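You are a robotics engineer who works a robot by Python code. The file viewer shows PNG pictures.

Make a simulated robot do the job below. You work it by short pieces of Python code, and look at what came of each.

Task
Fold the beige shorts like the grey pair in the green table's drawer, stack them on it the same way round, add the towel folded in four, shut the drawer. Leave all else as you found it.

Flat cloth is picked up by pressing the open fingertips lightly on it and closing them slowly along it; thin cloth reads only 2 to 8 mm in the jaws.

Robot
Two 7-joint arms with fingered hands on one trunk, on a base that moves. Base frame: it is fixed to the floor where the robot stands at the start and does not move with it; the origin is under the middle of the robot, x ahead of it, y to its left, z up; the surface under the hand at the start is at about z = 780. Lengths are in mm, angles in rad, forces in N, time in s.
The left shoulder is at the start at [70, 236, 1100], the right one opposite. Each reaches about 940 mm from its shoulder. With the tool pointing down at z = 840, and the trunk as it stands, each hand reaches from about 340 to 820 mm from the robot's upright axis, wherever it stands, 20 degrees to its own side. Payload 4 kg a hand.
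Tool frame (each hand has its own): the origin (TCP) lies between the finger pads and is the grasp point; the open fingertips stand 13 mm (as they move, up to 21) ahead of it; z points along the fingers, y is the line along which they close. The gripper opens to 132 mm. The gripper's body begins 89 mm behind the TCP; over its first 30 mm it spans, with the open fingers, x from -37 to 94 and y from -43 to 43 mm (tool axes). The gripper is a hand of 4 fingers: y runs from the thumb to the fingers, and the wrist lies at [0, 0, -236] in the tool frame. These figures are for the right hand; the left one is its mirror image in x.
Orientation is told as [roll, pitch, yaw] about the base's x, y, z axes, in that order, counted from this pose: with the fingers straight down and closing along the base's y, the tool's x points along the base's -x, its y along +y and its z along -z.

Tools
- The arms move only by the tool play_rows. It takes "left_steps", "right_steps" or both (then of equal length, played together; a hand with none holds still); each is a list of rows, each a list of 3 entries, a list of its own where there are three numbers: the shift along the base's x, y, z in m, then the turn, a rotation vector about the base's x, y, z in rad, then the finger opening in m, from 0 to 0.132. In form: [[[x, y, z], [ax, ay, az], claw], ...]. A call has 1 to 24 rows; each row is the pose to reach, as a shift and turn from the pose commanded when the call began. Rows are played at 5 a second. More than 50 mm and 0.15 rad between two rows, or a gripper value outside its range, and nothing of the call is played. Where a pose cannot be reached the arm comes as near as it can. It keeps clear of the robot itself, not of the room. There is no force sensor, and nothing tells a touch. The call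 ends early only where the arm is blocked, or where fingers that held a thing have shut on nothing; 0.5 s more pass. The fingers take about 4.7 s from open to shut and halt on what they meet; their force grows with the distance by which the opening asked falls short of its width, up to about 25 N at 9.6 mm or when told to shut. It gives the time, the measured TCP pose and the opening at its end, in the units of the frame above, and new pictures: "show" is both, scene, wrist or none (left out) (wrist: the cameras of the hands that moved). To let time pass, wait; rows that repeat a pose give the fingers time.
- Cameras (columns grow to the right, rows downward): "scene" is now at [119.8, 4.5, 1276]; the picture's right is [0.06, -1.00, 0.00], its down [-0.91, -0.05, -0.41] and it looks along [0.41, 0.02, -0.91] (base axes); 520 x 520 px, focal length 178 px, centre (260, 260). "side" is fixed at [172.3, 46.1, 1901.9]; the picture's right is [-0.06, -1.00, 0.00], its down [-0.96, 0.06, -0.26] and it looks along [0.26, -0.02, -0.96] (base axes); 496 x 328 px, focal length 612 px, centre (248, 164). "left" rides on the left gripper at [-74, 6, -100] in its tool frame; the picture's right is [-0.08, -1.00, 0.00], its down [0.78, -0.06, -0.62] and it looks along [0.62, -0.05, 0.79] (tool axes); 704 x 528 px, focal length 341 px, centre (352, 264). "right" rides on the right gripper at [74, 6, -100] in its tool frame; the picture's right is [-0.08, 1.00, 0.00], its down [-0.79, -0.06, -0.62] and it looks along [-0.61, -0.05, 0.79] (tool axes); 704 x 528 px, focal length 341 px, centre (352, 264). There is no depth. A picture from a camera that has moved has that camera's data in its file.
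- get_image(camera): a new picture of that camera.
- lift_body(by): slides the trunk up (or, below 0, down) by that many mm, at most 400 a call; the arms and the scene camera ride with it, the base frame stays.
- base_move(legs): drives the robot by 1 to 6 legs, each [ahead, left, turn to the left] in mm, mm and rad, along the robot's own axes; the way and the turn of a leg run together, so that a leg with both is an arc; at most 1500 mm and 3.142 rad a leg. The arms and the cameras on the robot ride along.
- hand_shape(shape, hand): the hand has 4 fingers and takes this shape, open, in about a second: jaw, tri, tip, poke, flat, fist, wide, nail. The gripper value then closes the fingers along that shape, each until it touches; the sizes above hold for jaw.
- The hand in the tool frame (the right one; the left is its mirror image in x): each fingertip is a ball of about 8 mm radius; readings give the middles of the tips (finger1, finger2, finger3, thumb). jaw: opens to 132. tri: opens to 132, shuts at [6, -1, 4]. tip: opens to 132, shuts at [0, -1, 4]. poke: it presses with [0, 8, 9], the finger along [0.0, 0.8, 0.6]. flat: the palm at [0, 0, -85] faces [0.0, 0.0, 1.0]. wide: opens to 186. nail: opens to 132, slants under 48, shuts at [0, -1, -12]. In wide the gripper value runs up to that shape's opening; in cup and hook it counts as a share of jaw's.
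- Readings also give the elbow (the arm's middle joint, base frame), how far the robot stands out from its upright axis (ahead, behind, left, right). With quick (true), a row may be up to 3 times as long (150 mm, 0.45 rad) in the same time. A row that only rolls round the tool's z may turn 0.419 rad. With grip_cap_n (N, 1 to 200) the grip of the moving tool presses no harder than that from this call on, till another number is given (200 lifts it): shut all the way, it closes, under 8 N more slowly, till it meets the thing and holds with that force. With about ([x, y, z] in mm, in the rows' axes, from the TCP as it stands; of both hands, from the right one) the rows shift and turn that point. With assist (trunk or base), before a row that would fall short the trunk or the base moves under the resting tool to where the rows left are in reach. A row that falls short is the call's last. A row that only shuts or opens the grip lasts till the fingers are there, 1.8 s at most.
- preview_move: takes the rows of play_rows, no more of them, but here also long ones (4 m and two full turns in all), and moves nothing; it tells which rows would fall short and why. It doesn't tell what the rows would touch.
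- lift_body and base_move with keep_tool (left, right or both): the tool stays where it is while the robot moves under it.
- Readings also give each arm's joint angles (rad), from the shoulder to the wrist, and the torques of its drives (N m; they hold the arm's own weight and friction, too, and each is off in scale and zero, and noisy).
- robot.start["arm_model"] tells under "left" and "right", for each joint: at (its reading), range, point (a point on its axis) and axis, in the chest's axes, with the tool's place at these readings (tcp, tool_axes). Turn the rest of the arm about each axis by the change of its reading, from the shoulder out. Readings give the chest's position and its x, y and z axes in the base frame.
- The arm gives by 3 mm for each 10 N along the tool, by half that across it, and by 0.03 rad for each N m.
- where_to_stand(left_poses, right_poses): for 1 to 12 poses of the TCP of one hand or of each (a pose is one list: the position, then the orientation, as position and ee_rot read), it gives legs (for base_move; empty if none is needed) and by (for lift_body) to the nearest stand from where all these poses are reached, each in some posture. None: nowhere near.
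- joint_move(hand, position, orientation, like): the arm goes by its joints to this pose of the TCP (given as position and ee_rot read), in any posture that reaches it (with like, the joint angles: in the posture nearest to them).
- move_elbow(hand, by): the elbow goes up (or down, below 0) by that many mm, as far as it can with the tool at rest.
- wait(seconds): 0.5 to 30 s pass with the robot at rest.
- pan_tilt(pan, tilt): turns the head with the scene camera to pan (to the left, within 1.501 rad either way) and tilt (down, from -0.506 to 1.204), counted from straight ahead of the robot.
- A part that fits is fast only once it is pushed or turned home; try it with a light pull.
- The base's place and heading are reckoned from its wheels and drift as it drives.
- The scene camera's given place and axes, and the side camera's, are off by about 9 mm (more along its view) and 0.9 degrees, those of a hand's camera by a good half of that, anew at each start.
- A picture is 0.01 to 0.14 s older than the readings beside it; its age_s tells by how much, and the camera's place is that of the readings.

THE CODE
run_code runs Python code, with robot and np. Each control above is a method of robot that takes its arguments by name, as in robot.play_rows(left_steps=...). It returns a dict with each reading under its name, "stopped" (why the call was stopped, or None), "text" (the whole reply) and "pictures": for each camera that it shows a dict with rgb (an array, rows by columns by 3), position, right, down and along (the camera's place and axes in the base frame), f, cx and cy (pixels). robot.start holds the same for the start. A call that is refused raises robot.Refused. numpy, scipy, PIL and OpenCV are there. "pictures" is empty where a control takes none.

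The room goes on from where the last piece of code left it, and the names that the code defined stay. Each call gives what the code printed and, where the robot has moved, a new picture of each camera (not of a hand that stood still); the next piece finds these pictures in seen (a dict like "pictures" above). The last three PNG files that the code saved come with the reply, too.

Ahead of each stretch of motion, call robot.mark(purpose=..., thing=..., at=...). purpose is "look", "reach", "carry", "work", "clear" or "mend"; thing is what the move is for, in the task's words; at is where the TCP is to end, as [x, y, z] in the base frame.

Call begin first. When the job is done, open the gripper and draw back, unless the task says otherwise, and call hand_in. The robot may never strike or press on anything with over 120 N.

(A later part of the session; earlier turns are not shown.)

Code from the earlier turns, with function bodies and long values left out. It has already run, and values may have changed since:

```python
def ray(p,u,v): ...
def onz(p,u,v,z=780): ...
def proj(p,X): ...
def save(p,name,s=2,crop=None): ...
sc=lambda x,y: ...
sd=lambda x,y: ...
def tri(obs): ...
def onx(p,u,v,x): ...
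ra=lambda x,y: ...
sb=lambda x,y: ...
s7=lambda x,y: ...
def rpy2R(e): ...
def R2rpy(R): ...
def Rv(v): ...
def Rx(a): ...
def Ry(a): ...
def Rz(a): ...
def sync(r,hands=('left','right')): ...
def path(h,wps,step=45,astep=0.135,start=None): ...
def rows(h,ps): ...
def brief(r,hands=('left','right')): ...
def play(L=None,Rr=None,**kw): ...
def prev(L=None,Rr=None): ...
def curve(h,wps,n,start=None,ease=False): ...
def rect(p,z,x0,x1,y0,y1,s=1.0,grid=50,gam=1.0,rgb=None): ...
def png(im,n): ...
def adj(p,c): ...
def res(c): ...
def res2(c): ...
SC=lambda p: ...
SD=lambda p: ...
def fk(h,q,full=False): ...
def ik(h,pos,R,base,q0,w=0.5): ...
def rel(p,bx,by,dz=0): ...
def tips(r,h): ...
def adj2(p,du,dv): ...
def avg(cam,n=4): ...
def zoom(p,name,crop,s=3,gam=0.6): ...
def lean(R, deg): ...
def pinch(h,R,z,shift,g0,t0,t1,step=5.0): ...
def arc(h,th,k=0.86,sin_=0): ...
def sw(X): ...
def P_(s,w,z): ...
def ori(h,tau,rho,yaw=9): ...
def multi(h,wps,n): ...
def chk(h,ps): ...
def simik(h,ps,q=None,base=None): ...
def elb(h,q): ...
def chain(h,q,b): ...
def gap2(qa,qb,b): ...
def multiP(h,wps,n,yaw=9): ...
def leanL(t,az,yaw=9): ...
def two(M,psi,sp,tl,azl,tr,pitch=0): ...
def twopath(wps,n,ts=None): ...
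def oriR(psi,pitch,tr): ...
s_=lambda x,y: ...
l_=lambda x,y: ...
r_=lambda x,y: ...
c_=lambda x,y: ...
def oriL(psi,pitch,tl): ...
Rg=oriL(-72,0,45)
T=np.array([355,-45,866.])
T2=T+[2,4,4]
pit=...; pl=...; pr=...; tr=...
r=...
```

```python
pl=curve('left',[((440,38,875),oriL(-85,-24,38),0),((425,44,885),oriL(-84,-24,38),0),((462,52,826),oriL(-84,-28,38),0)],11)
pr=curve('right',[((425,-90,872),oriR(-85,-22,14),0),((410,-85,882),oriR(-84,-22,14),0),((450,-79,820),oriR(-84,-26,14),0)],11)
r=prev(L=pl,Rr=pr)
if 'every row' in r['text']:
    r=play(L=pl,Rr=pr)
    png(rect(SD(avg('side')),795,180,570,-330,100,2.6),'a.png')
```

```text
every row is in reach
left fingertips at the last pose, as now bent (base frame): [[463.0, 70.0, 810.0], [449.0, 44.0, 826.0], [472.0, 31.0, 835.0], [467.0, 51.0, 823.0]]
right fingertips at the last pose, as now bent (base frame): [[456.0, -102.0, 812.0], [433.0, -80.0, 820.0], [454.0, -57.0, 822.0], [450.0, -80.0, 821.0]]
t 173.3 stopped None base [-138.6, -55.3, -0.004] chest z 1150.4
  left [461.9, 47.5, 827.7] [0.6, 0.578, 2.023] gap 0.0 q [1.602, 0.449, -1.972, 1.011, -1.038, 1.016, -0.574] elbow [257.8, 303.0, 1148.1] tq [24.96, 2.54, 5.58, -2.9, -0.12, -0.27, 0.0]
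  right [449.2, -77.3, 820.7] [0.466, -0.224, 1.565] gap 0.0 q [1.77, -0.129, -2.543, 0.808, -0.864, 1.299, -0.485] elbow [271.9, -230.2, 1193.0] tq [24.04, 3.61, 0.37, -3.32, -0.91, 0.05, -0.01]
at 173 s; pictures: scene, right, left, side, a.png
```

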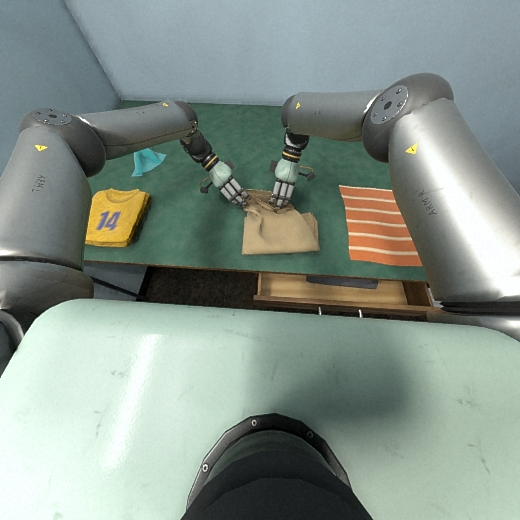

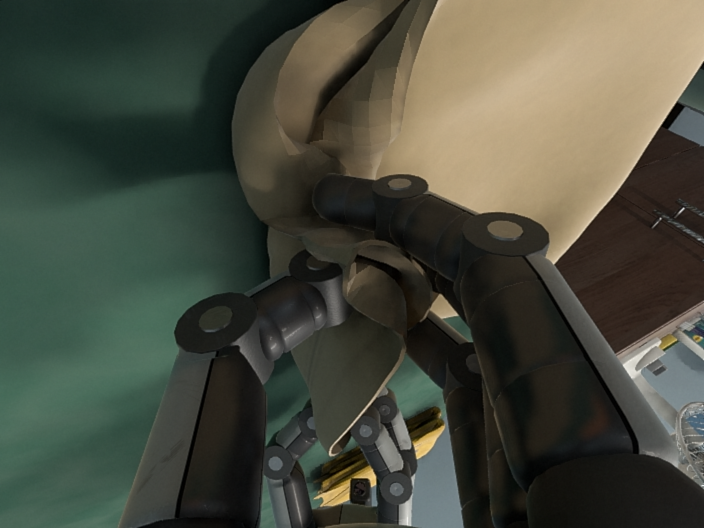

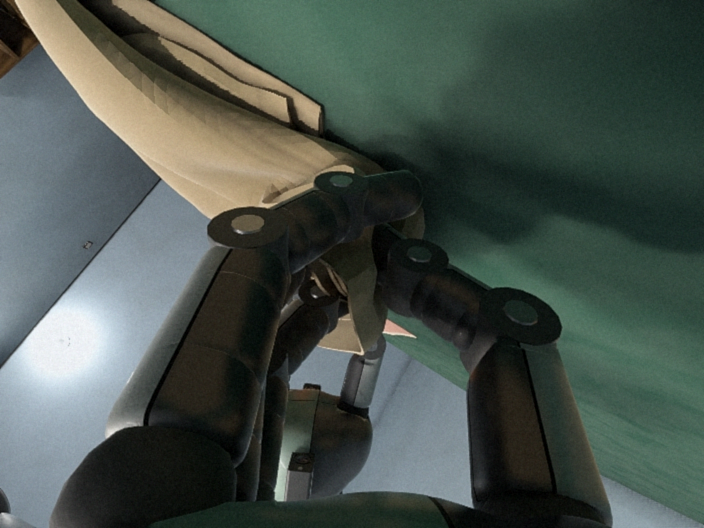

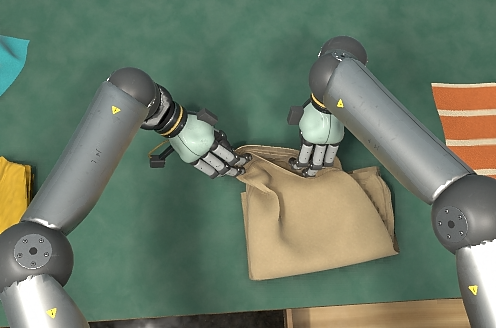

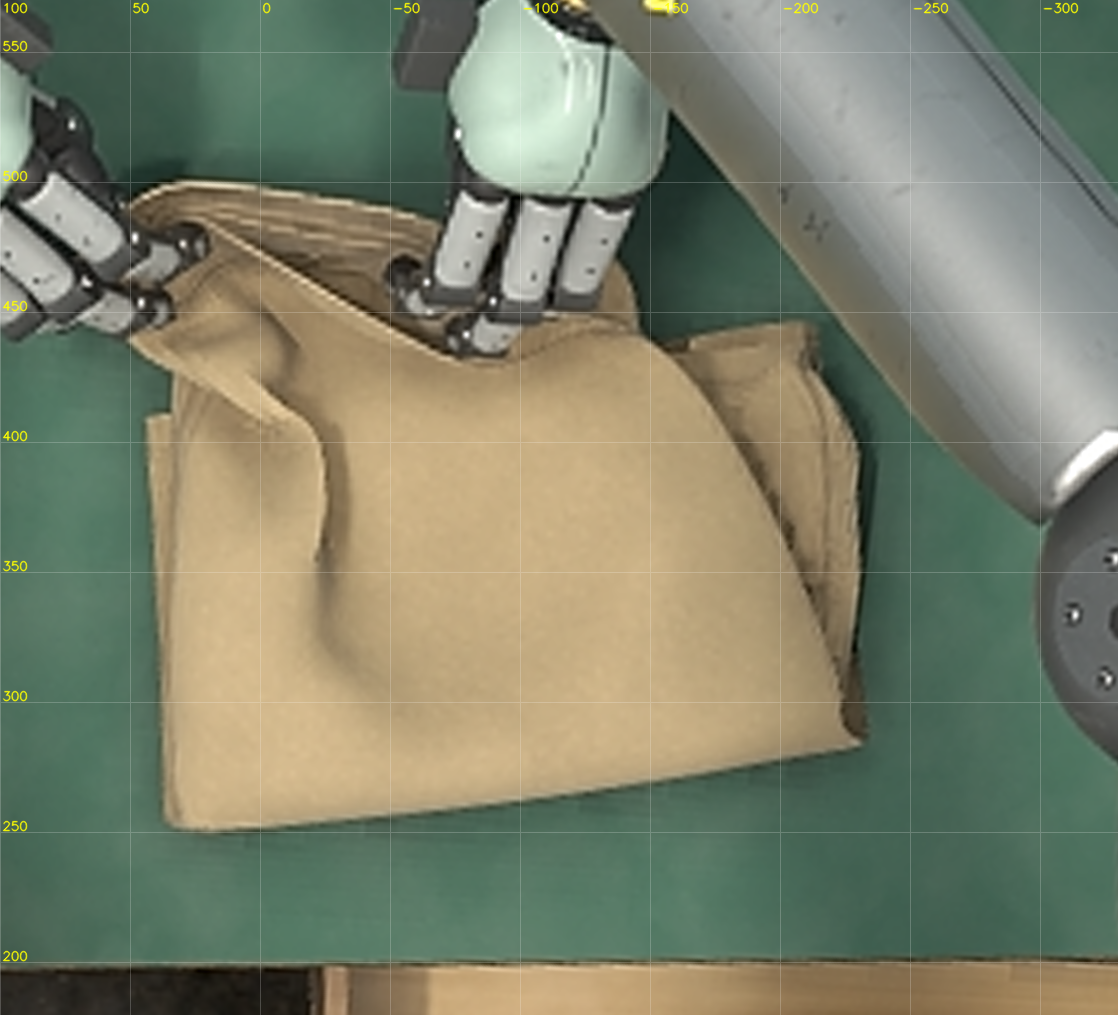

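```python
pl=curve('left',[((400,48,930),oriL(-84,-18,38),0),((290,36,1003),oriL(-84,-4,38),0)],9,ease=True)
pr=curve('right',[((390,-82,915),oriR(-84,-16,13),0),((292,-92,975),oriR(-84,-3,12),0)],9,ease=True)
r=prev(L=pl,Rr=pr)
if 'every row' in r['text']:
    robot.mark(purpose="mend",thing="beige shorts (cross fold)",at=[292,-92,975])
    r=play(L=pl,Rr=pr)
    png(rect(SD(avg('side')),795,180,570,-330,100,2.6),'a.png')
    pc=SC(avg('scene')); png(rect(pc,795,180,570,-330,100,2.2),'b.png')
```

```text
every row is in reach
left fingertips at the last pose, as now bent (base frame): [[298.0, 54.0, 989.0], [279.0, 28.0, 997.0], [295.0, 14.0, 1013.0], [295.0, 35.0, 1002.0]]
right fingertips at the last pose, as now bent (base frame): [[300.0, -115.0, 969.0], [276.0, -93.0, 968.0], [294.0, -70.0, 978.0], [292.0, -93.0, 976.0]]
t 175.6 stopped None base [-138.7, -55.3, -0.004] chest z 1150.6
  left [290.1, 32.5, 1002.2] [0.096, 0.655, 1.733] gap 0.0 q [1.85, 1.049, -1.546, 2.238, -1.014, 0.452, -0.017] elbow [124.8, 464.1, 1207.1] tq [15.8, -1.24, 8.11, -3.27, 0.5, -0.23, -0.13]
  right [292.5, -91.8, 976.0] [0.049, -0.211, 1.665] gap 0.0 q [2.232, 0.466, -1.95, 2.051, -1.002, 0.548, 0.0] elbow [194.1, -422.3, 1340.0] tq [16.64, 0.78, 3.57, -1.76, -1.54, 0.18, -0.08]
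at 176 s; pictures: scene, right, left, side, a.png, b.png
```

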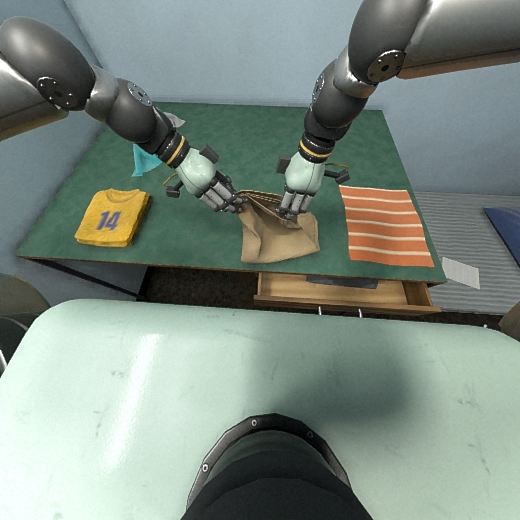

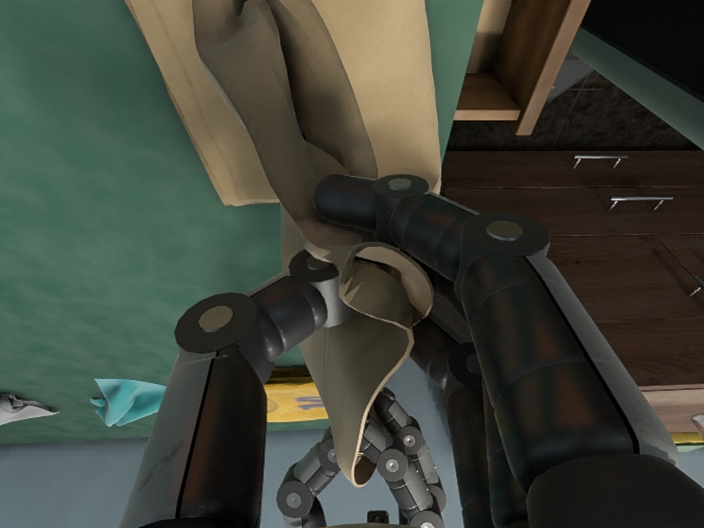

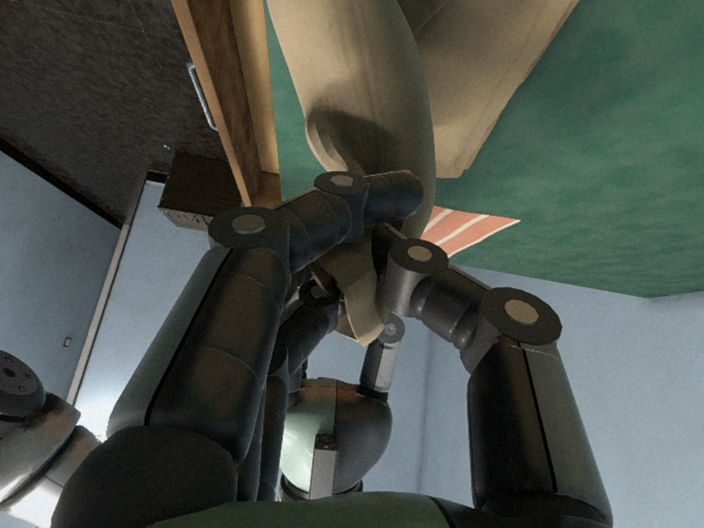

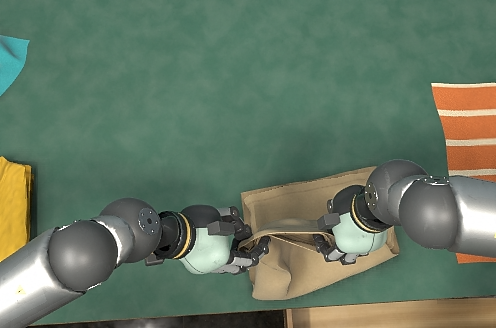

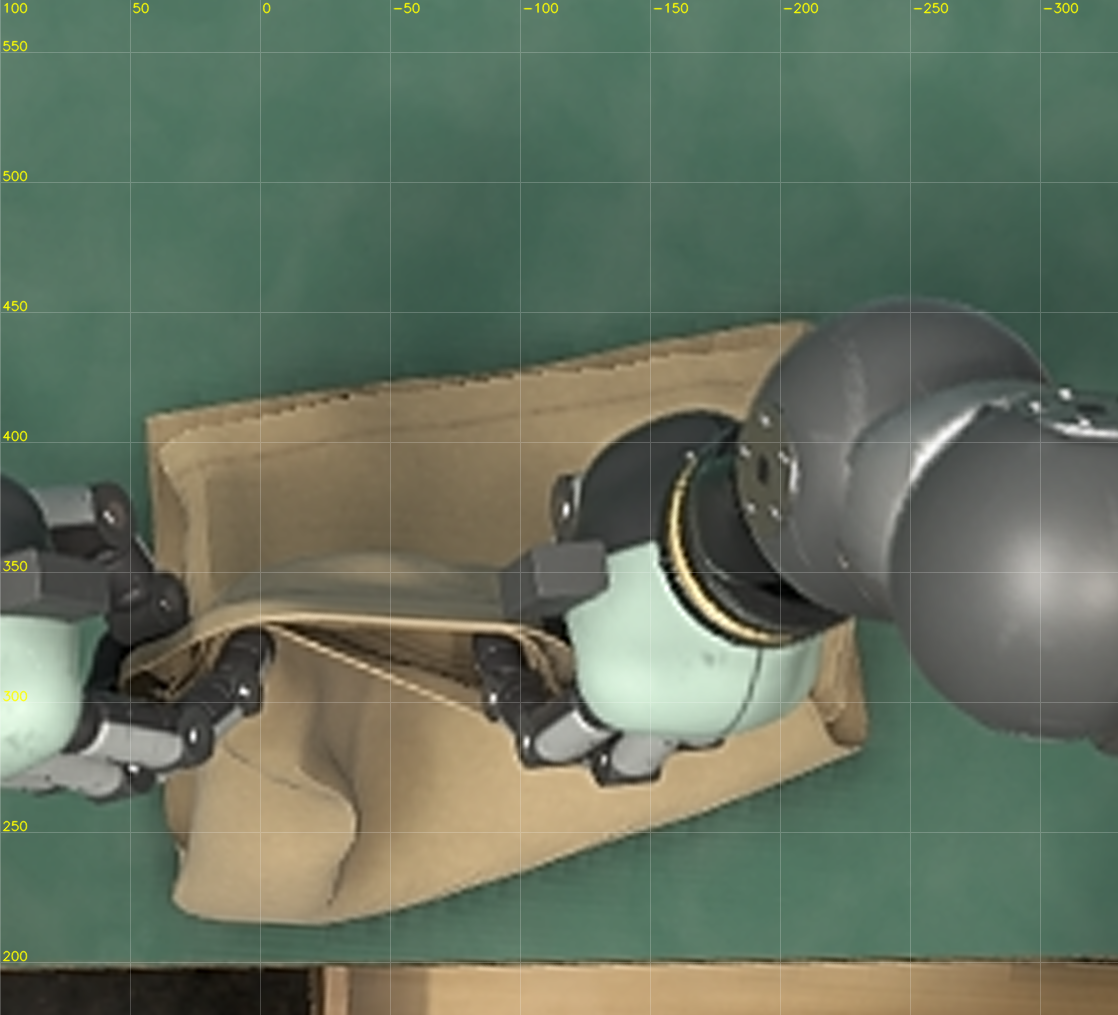

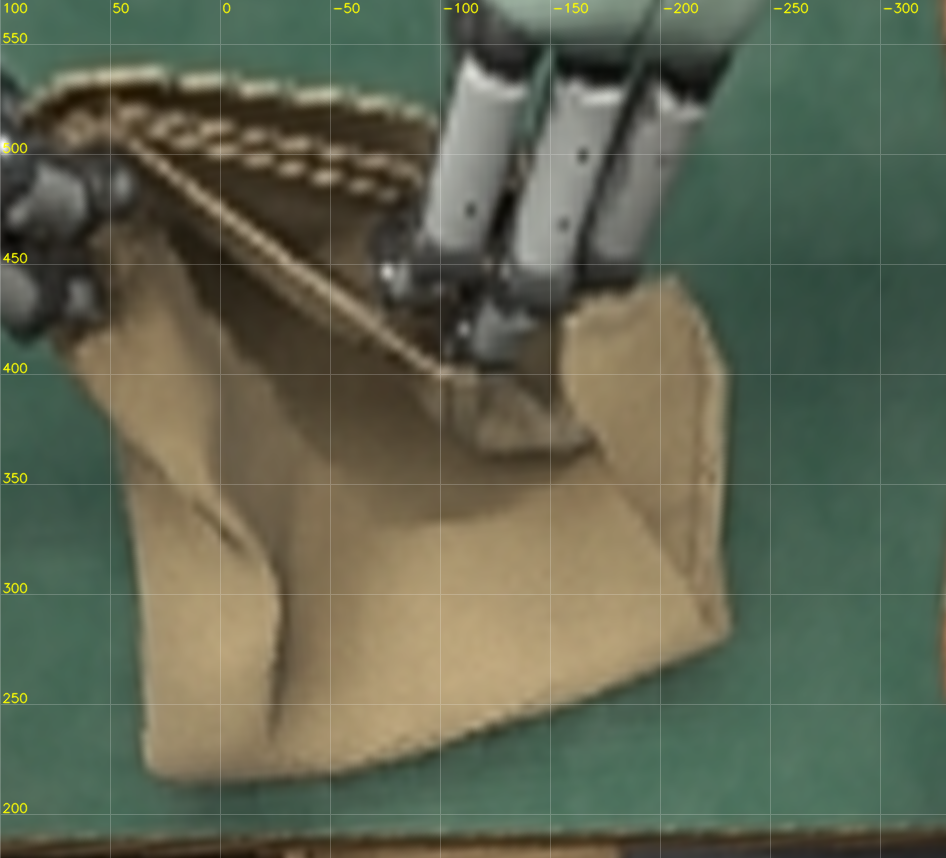

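```python
sd=SD(avg('side')); sc=SC(avg('scene'))
zoom(sd,'a.png',(100,60,420,328),3,0.8)
zoom(sc,'b.png',(130,130,420,420),3,0.8)
pl=avg('left'); pr=avg('right')
png(np.hstack([pl['rgb'],pr['rgb']]),'c.png') if False else save(np.hstack([pl['rgb'],pr['rgb']]),'c.png',1)
```

```text
at 176 s; pictures: a.png, b.png, c.png
```

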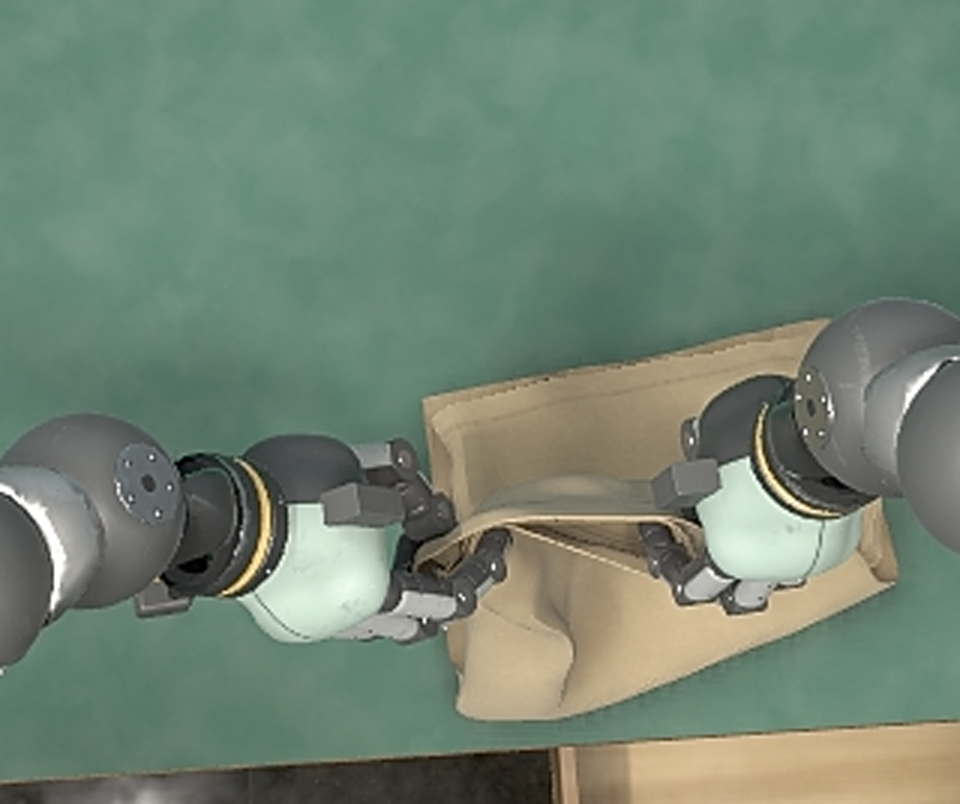

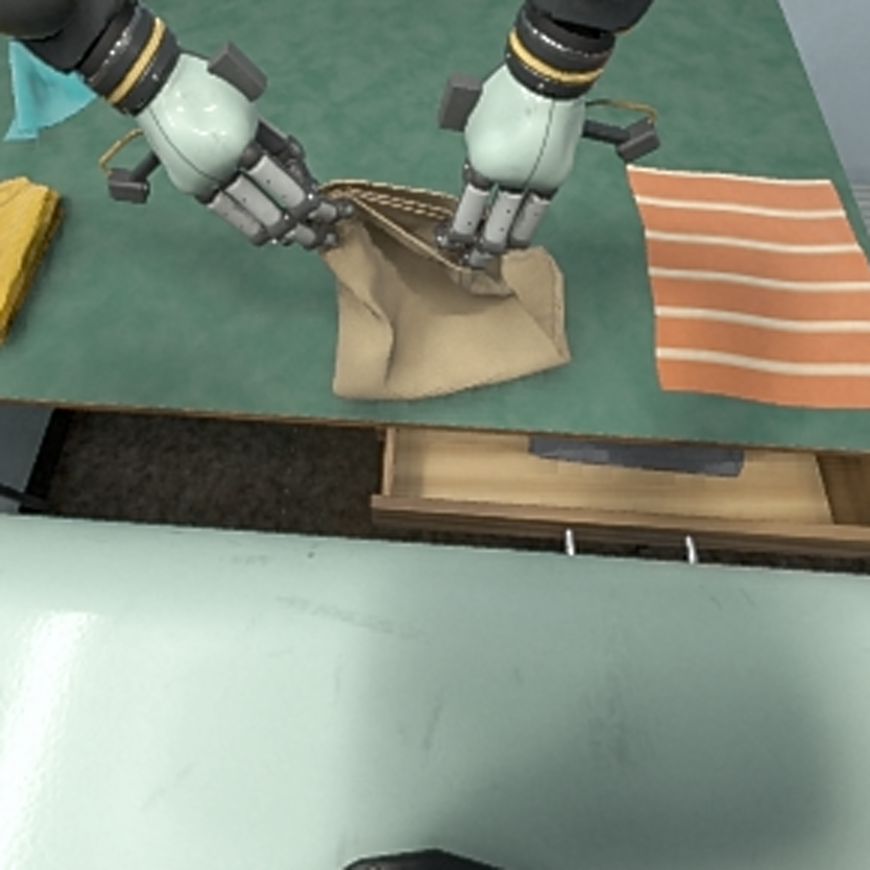

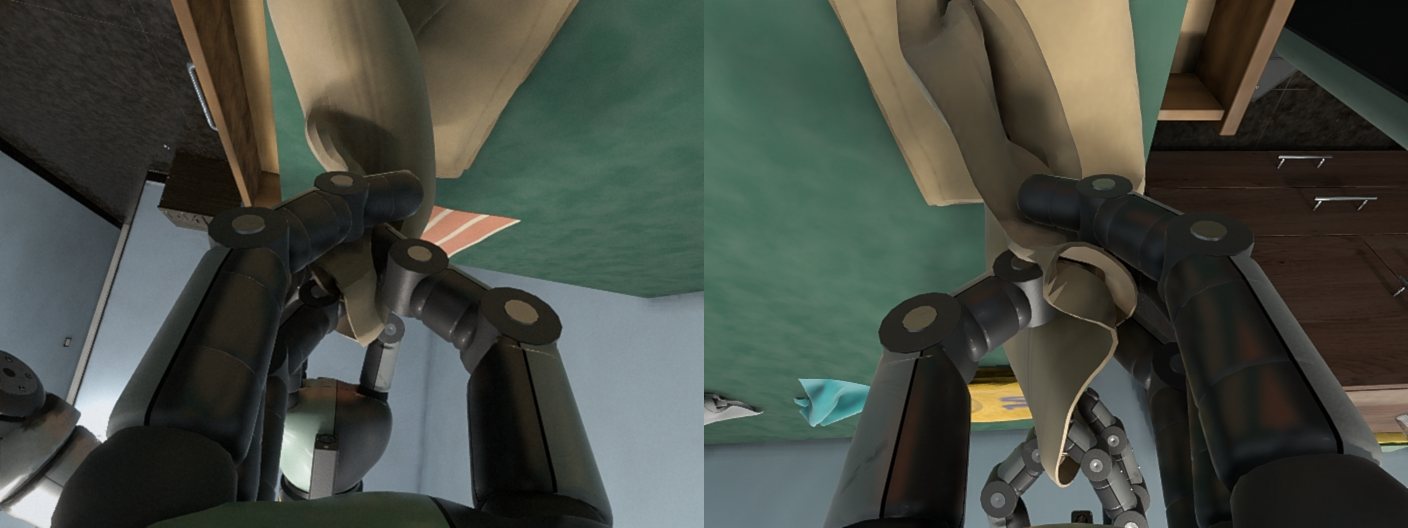

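```python
robot.mark(purpose='work',thing='beige shorts',at=[255,-96,950])
L=path('left',[((282,36,1003),oriL(-84,-4,38),0,4)])
Rr=path('right',[((255,-96,950),oriR(-84,-3,12),0,4)])
r=prev(L,Rr)
if 'every row' in r['text']:
    r=play(L,Rr)
sd=SD(avg('side')); sc=SC(avg('scene'))
png(rect(sd,785,170,560,-330,150,2),'a.png')
zoom(sc,'b.png',(170,150,360,310),4,0.8)
```

```text
every row is in reach
left fingertips at the last pose, as now bent (base frame): [[290.0, 54.0, 989.0], [271.0, 28.0, 997.0], [287.0, 14.0, 1013.0], [287.0, 35.0, 1002.0]]
right fingertips at the last pose, as now bent (base frame): [[263.0, -119.0, 944.0], [239.0, -97.0, 943.0], [256.0, -74.0, 953.0], [255.0, -97.0, 951.0]]
t 177.1 stopped None base [-138.7, -55.3, -0.004] chest z 1150.6
  left [280.7, 31.9, 1001.3] [0.096, 0.654, 1.726] gap 0.0 q [1.847, 1.063, -1.539, 2.269, -1.011, 0.449, -0.003] elbow [122.0, 466.9, 1204.9] tq [16.75, 0.14, 9.02, -4.71, 0.76, -0.95, -0.09]
  right [256.4, -94.8, 952.1] [0.049, -0.213, 1.66] gap 0.0 q [2.197, 0.501, -1.929, 2.19, -0.983, 0.456, 0.098] elbow [196.0, -433.9, 1329.0] tq [14.05, 0.05, 2.77, 0.23, -1.73, 0.97, -0.23]
at 177 s; pictures: scene, right, left, side, a.png, b.png
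```

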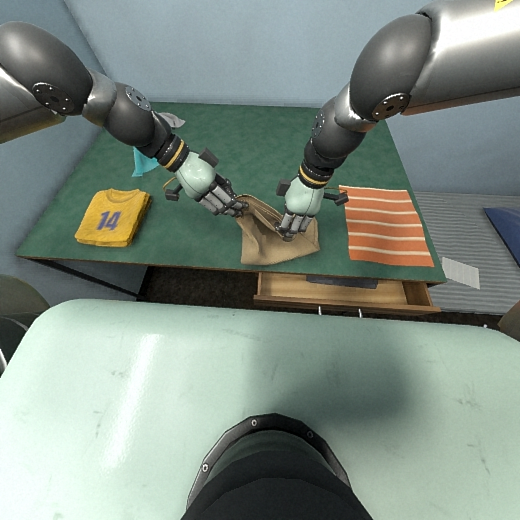

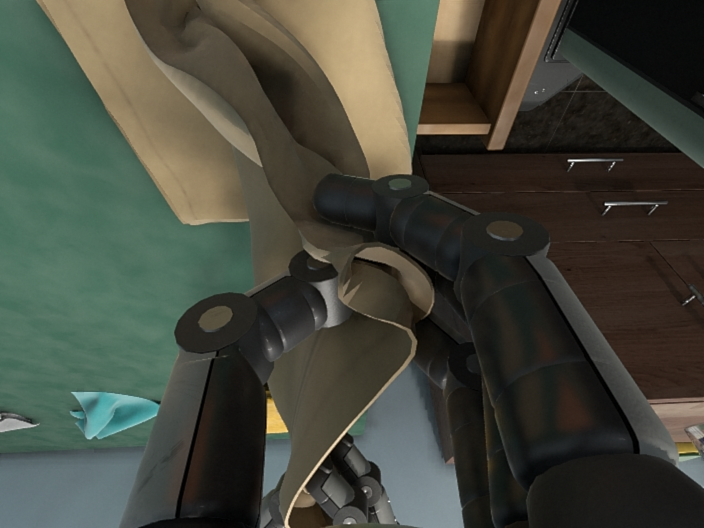

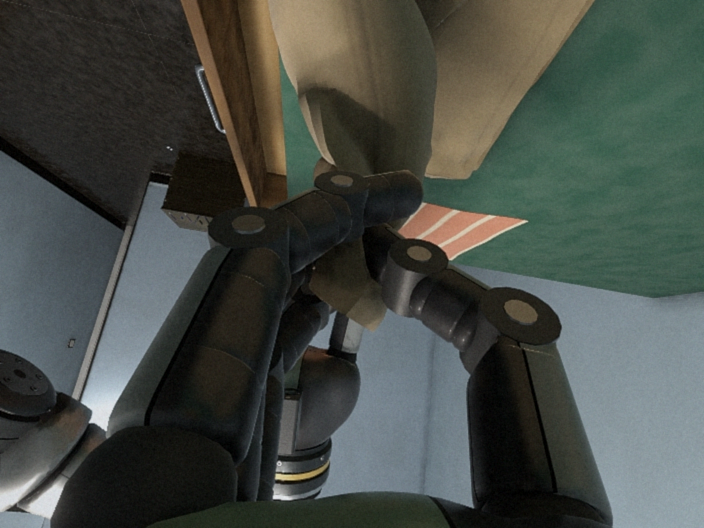

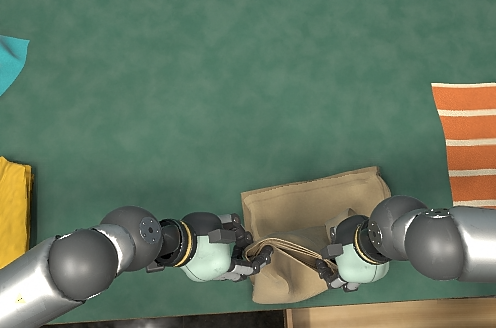

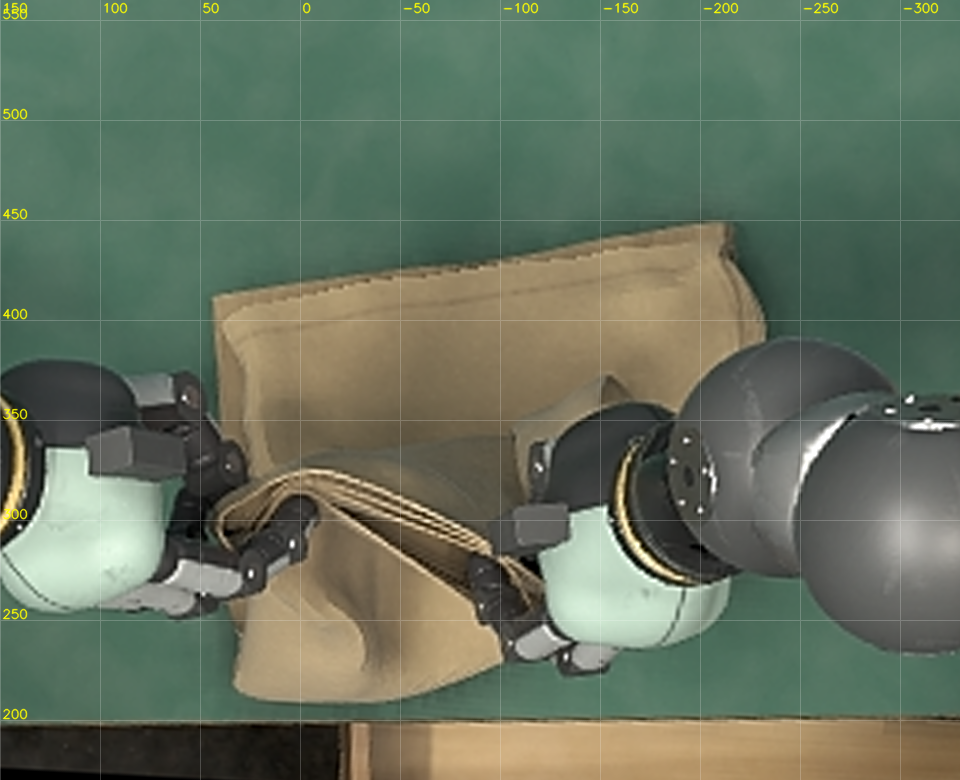

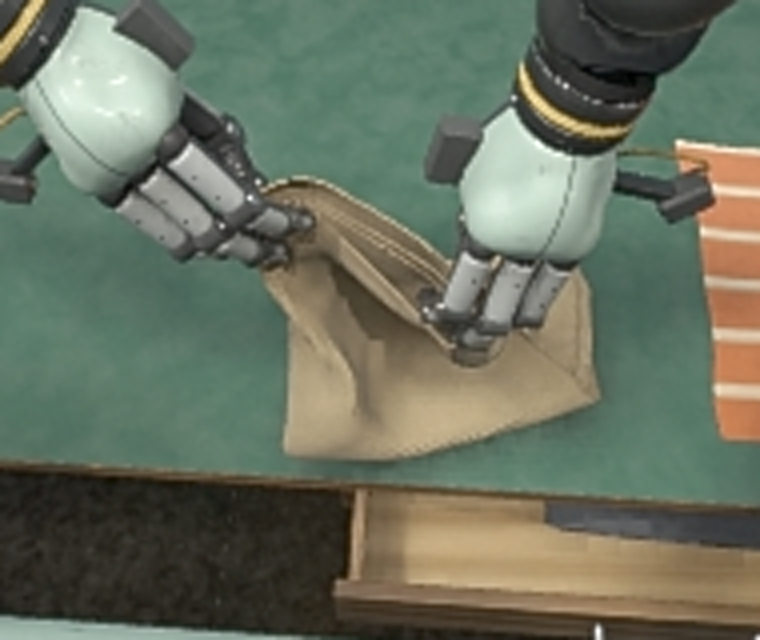

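```python
robot.mark(purpose='work',thing='beige shorts',at=[466,55,827])
L=curve('left',[((340,42,985),oriL(-84,-10,38),0),((402,48,935),oriL(-84,-17,38),0),((447,53,872),oriL(-84,-24,38),0),((467,56,828),oriL(-84,-28,38),0)],12,ease=True)
Rr=curve('right',[((322,-92,952),oriR(-84,-9,12),0),((388,-86,914),oriR(-84,-16,13),0),((432,-81,860),oriR(-84,-22,14),0),((452,-78,822),oriR(-84,-26,14),0)],12,ease=True)
chk('left',L);chk('right',Rr)
r=prev(L,Rr)
if 'every row' in r['text']:
    r=play(L,Rr)
sd=SD(avg('side')); sc=SC(avg('scene'))
png(rect(sd,785,170,560,-330,150,2),'a.png')
zoom(sc,'b.png',(170,130,360,290),4,0.8)
```

```text
left 12 max step 29.0 0.044
right 12 max step 29.1 0.044
right hand would fall short: row 12 (row 12: joint 3 at its end (1 is at the shoulder); short by 4.0 mm and 0.0 rad; another posture of the arm reaches the last pose; with assist the robot looks for a place from which the rows are in reach)
left fingertips at the last pose, as now bent (base frame): [[468.0, 74.0, 812.0], [454.0, 48.0, 828.0], [470.0, 32.0, 838.0], [472.0, 55.0, 825.0]]
right fingertips at the last pose, as now bent (base frame): [[458.0, -101.0, 814.0], [435.0, -79.0, 822.0], [456.0, -56.0, 825.0], [452.0, -79.0, 823.0]]
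at 177 s; pictures: scene, side, a.png, b.png
```

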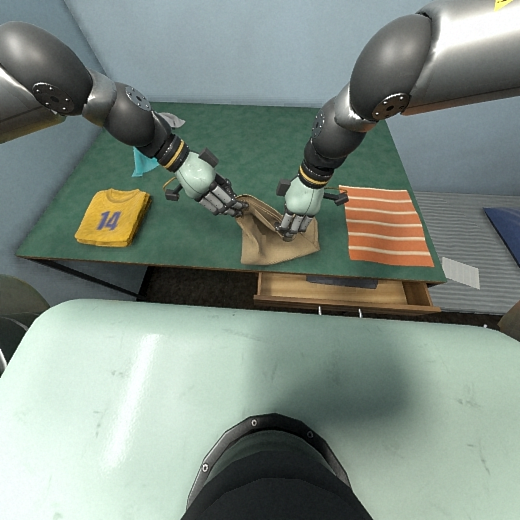

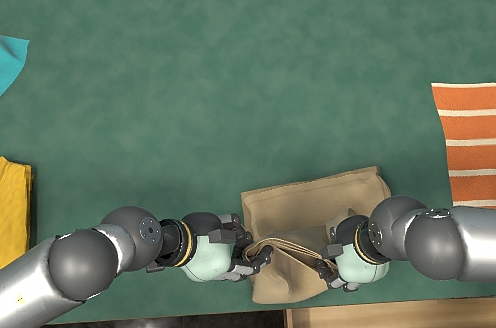

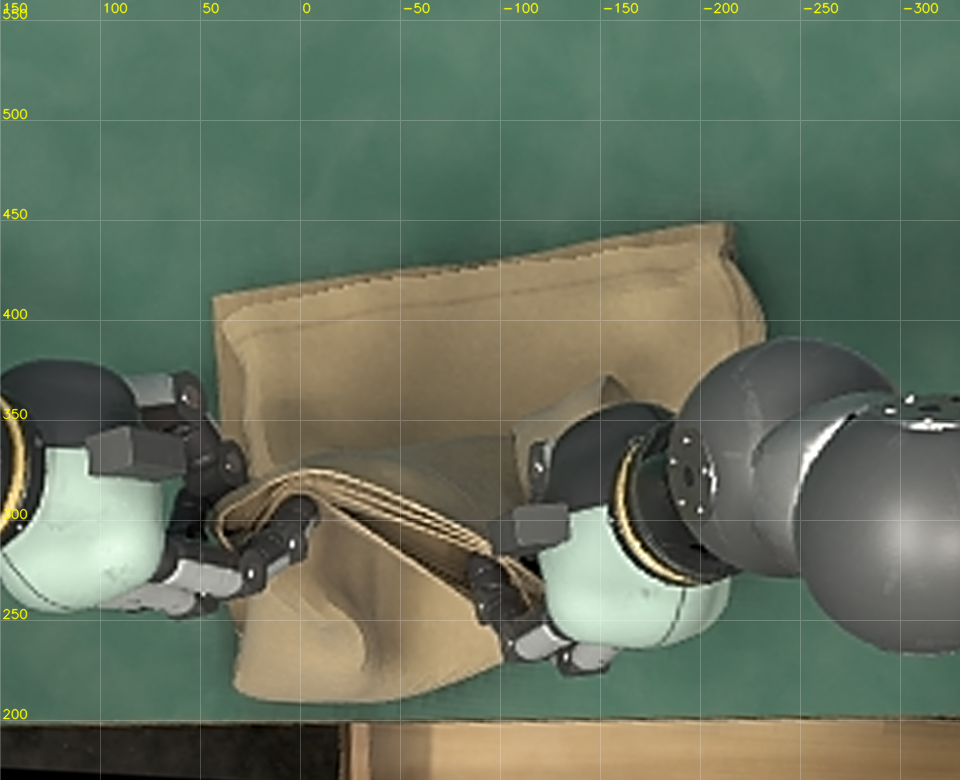

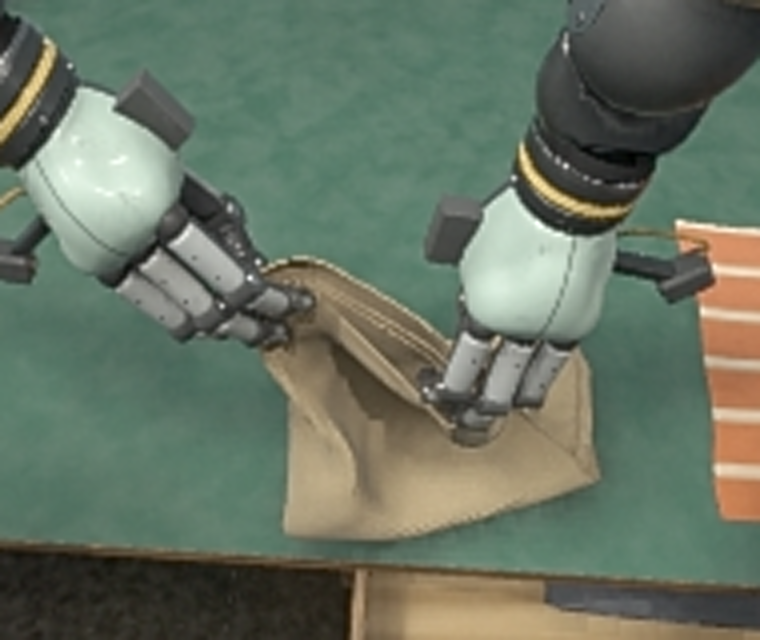

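```python
for pit,tr in [(-23,16),(-22,18),(-20,18)]:
    Rr=curve('right',[((322,-92,952),oriR(-84,-8,13),0),((388,-86,914),oriR(-84,-14,14),0),((432,-81,860),oriR(-84,pit+3,tr-1),0),((450,-79,822),oriR(-84,pit,tr),0)],12,ease=True)
    r=prev(L,Rr)
    if 'every row' in r['text']:
        r=play(L,Rr); break
sd=SD(avg('side')); sc=SC(avg('scene'))
png(rect(sd,785,170,560,-330,150,2),'a.png')
zoom(sc,'b.png',(170,130,360,290),4,0.8)
```

```text
every row is in reach
left fingertips at the last pose, as now bent (base frame): [[468.0, 74.0, 812.0], [454.0, 48.0, 828.0], [470.0, 32.0, 838.0], [472.0, 55.0, 825.0]]
right fingertips at the last pose, as now bent (base frame): [[456.0, -101.0, 813.0], [433.0, -79.0, 821.0], [454.0, -57.0, 826.0], [450.0, -80.0, 823.0]]
t 180.0 stopped None base [-138.7, -55.3, -0.004] chest z 1150.6
  left [467.6, 54.1, 828.6] [0.591, 0.577, 2.019] gap 0.0 q [1.607, 0.431, -1.998, 0.967, -1.049, 1.045, -0.604] elbow [259.9, 297.7, 1149.9] tq [24.86, 0.38, 5.98, -2.12, 0.13, 0.19, -0.08]
  right [450.9, -79.0, 821.1] [0.414, -0.253, 1.564] gap 0.0 q [1.782, -0.054, -2.426, 0.888, -0.922, 1.162, -0.52] elbow [275.0, -253.0, 1200.2] tq [25.82, 2.11, 2.75, -3.63, -0.44, 0.15, -0.04]
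at 180 s; pictures: scene, right, left, side, a.png, b.png
```

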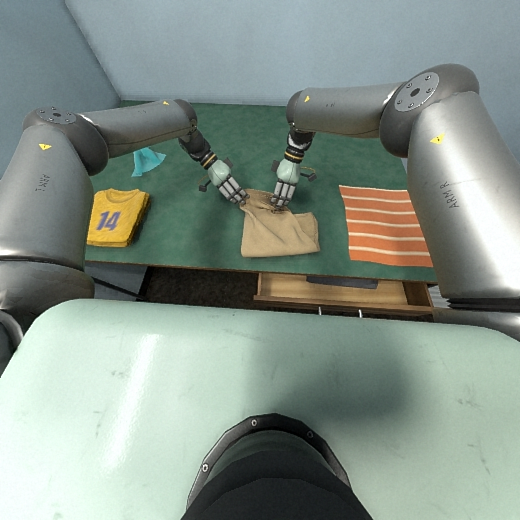

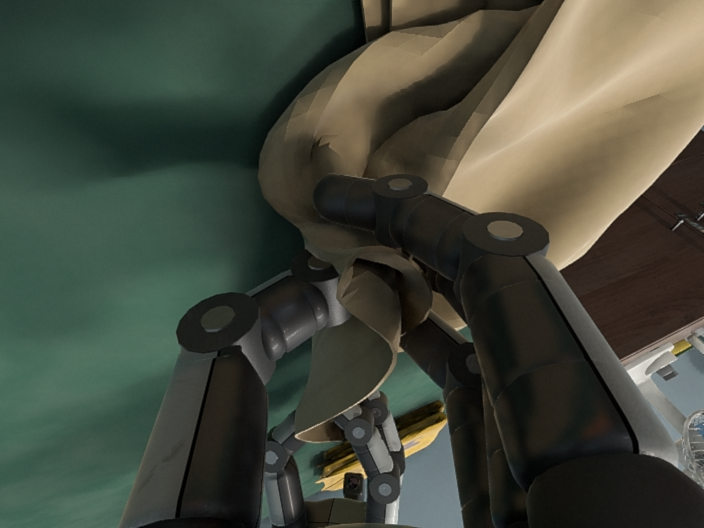

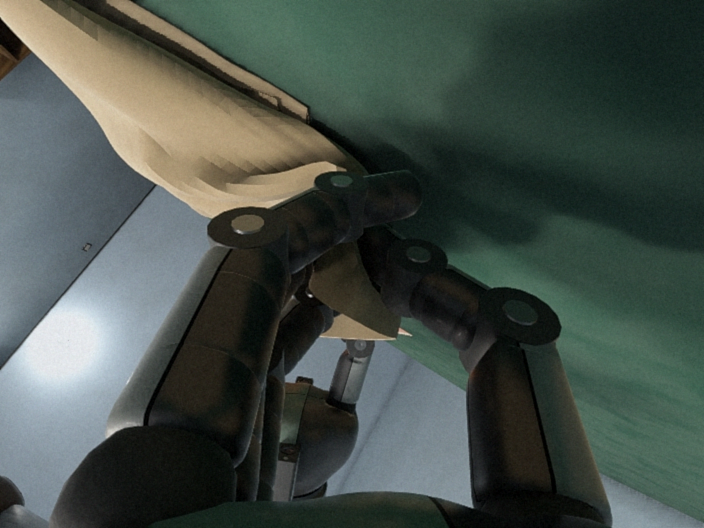

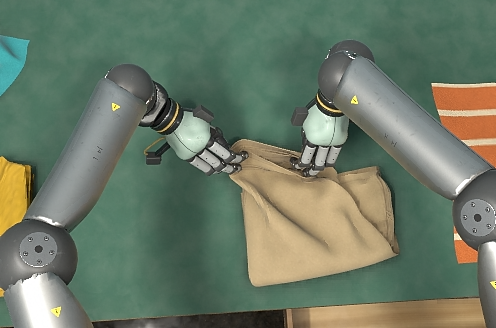

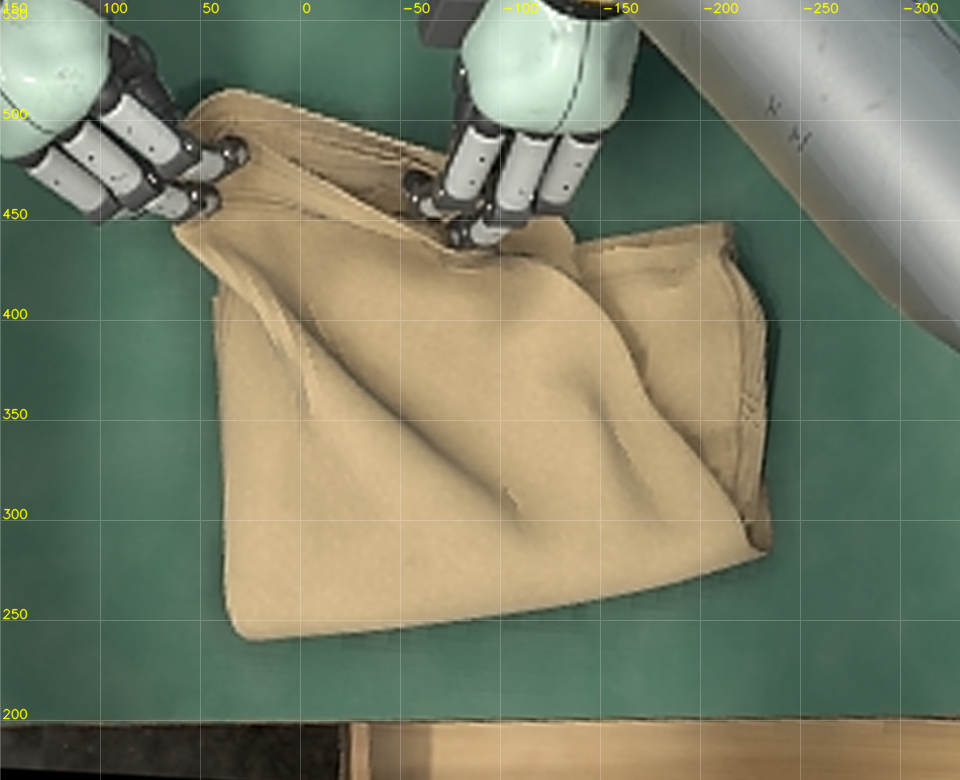

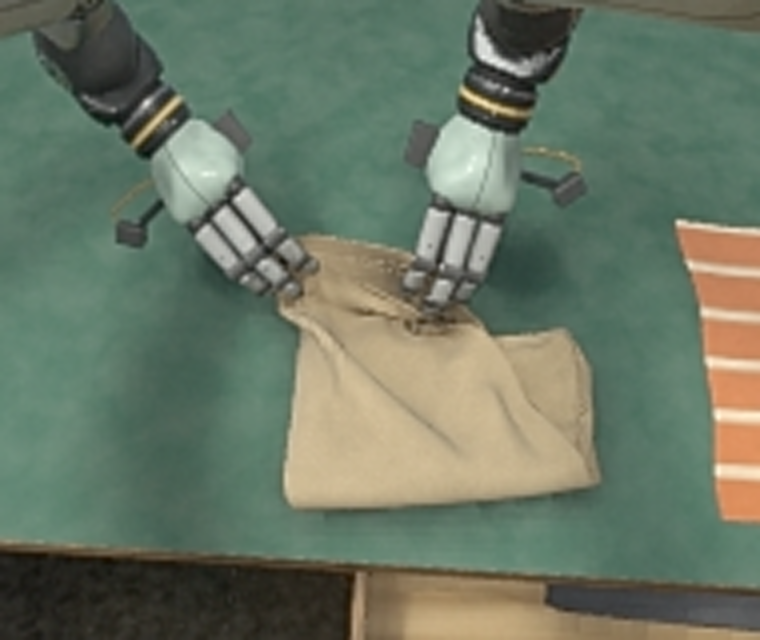

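```python
robot.mark(purpose='work',thing='beige shorts',at=[468,-88,814])
L=path('left',[((465,52,820),oriL(-84,-28,38),0,4)])
Rr=path('right',[((468,-88,814),oriR(-84,-18,20),0,4)])
r=prev(L,Rr)
if 'every row' in r['text']:
    r=play(L,Rr)
sd=SD(avg('side')); sc=SC(avg('scene'))
png(rect(sd,785,170,560,-330,150,2),'a.png')
zoom(sc,'b.png',(170,130,360,290),4,0.8)
```

```text
every row is in reach
left fingertips at the last pose, as now bent (base frame): [[466.0, 70.0, 804.0], [452.0, 43.0, 819.0], [472.0, 30.0, 829.0], [470.0, 51.0, 817.0]]
right fingertips at the last pose, as now bent (base frame): [[474.0, -110.0, 804.0], [451.0, -88.0, 811.0], [471.0, -66.0, 819.0], [468.0, -89.0, 815.0]]
t 181.5 stopped None base [-138.7, -55.3, -0.004] chest z 1150.6
  left [466.2, 49.2, 820.6] [0.591, 0.577, 2.019] gap 0.0 q [1.59, 0.428, -1.986, 0.97, -1.038, 1.026, -0.597] elbow [261.0, 297.1, 1144.9] tq [24.08, 1.46, 4.85, -2.27, -0.21, 0.01, -0.07]
  right [468.0, -87.2, 813.3] [0.335, -0.328, 1.564] gap 0.0 q [1.765, 0.051, -2.332, 0.944, -0.883, 1.031, -0.531] elbow [276.9, -286.9, 1195.9] tq [25.99, 3.54, 2.47, -3.79, -0.58, -0.26, -0.05]
at 182 s; pictures: scene, right, left, side, a.png, b.png
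```

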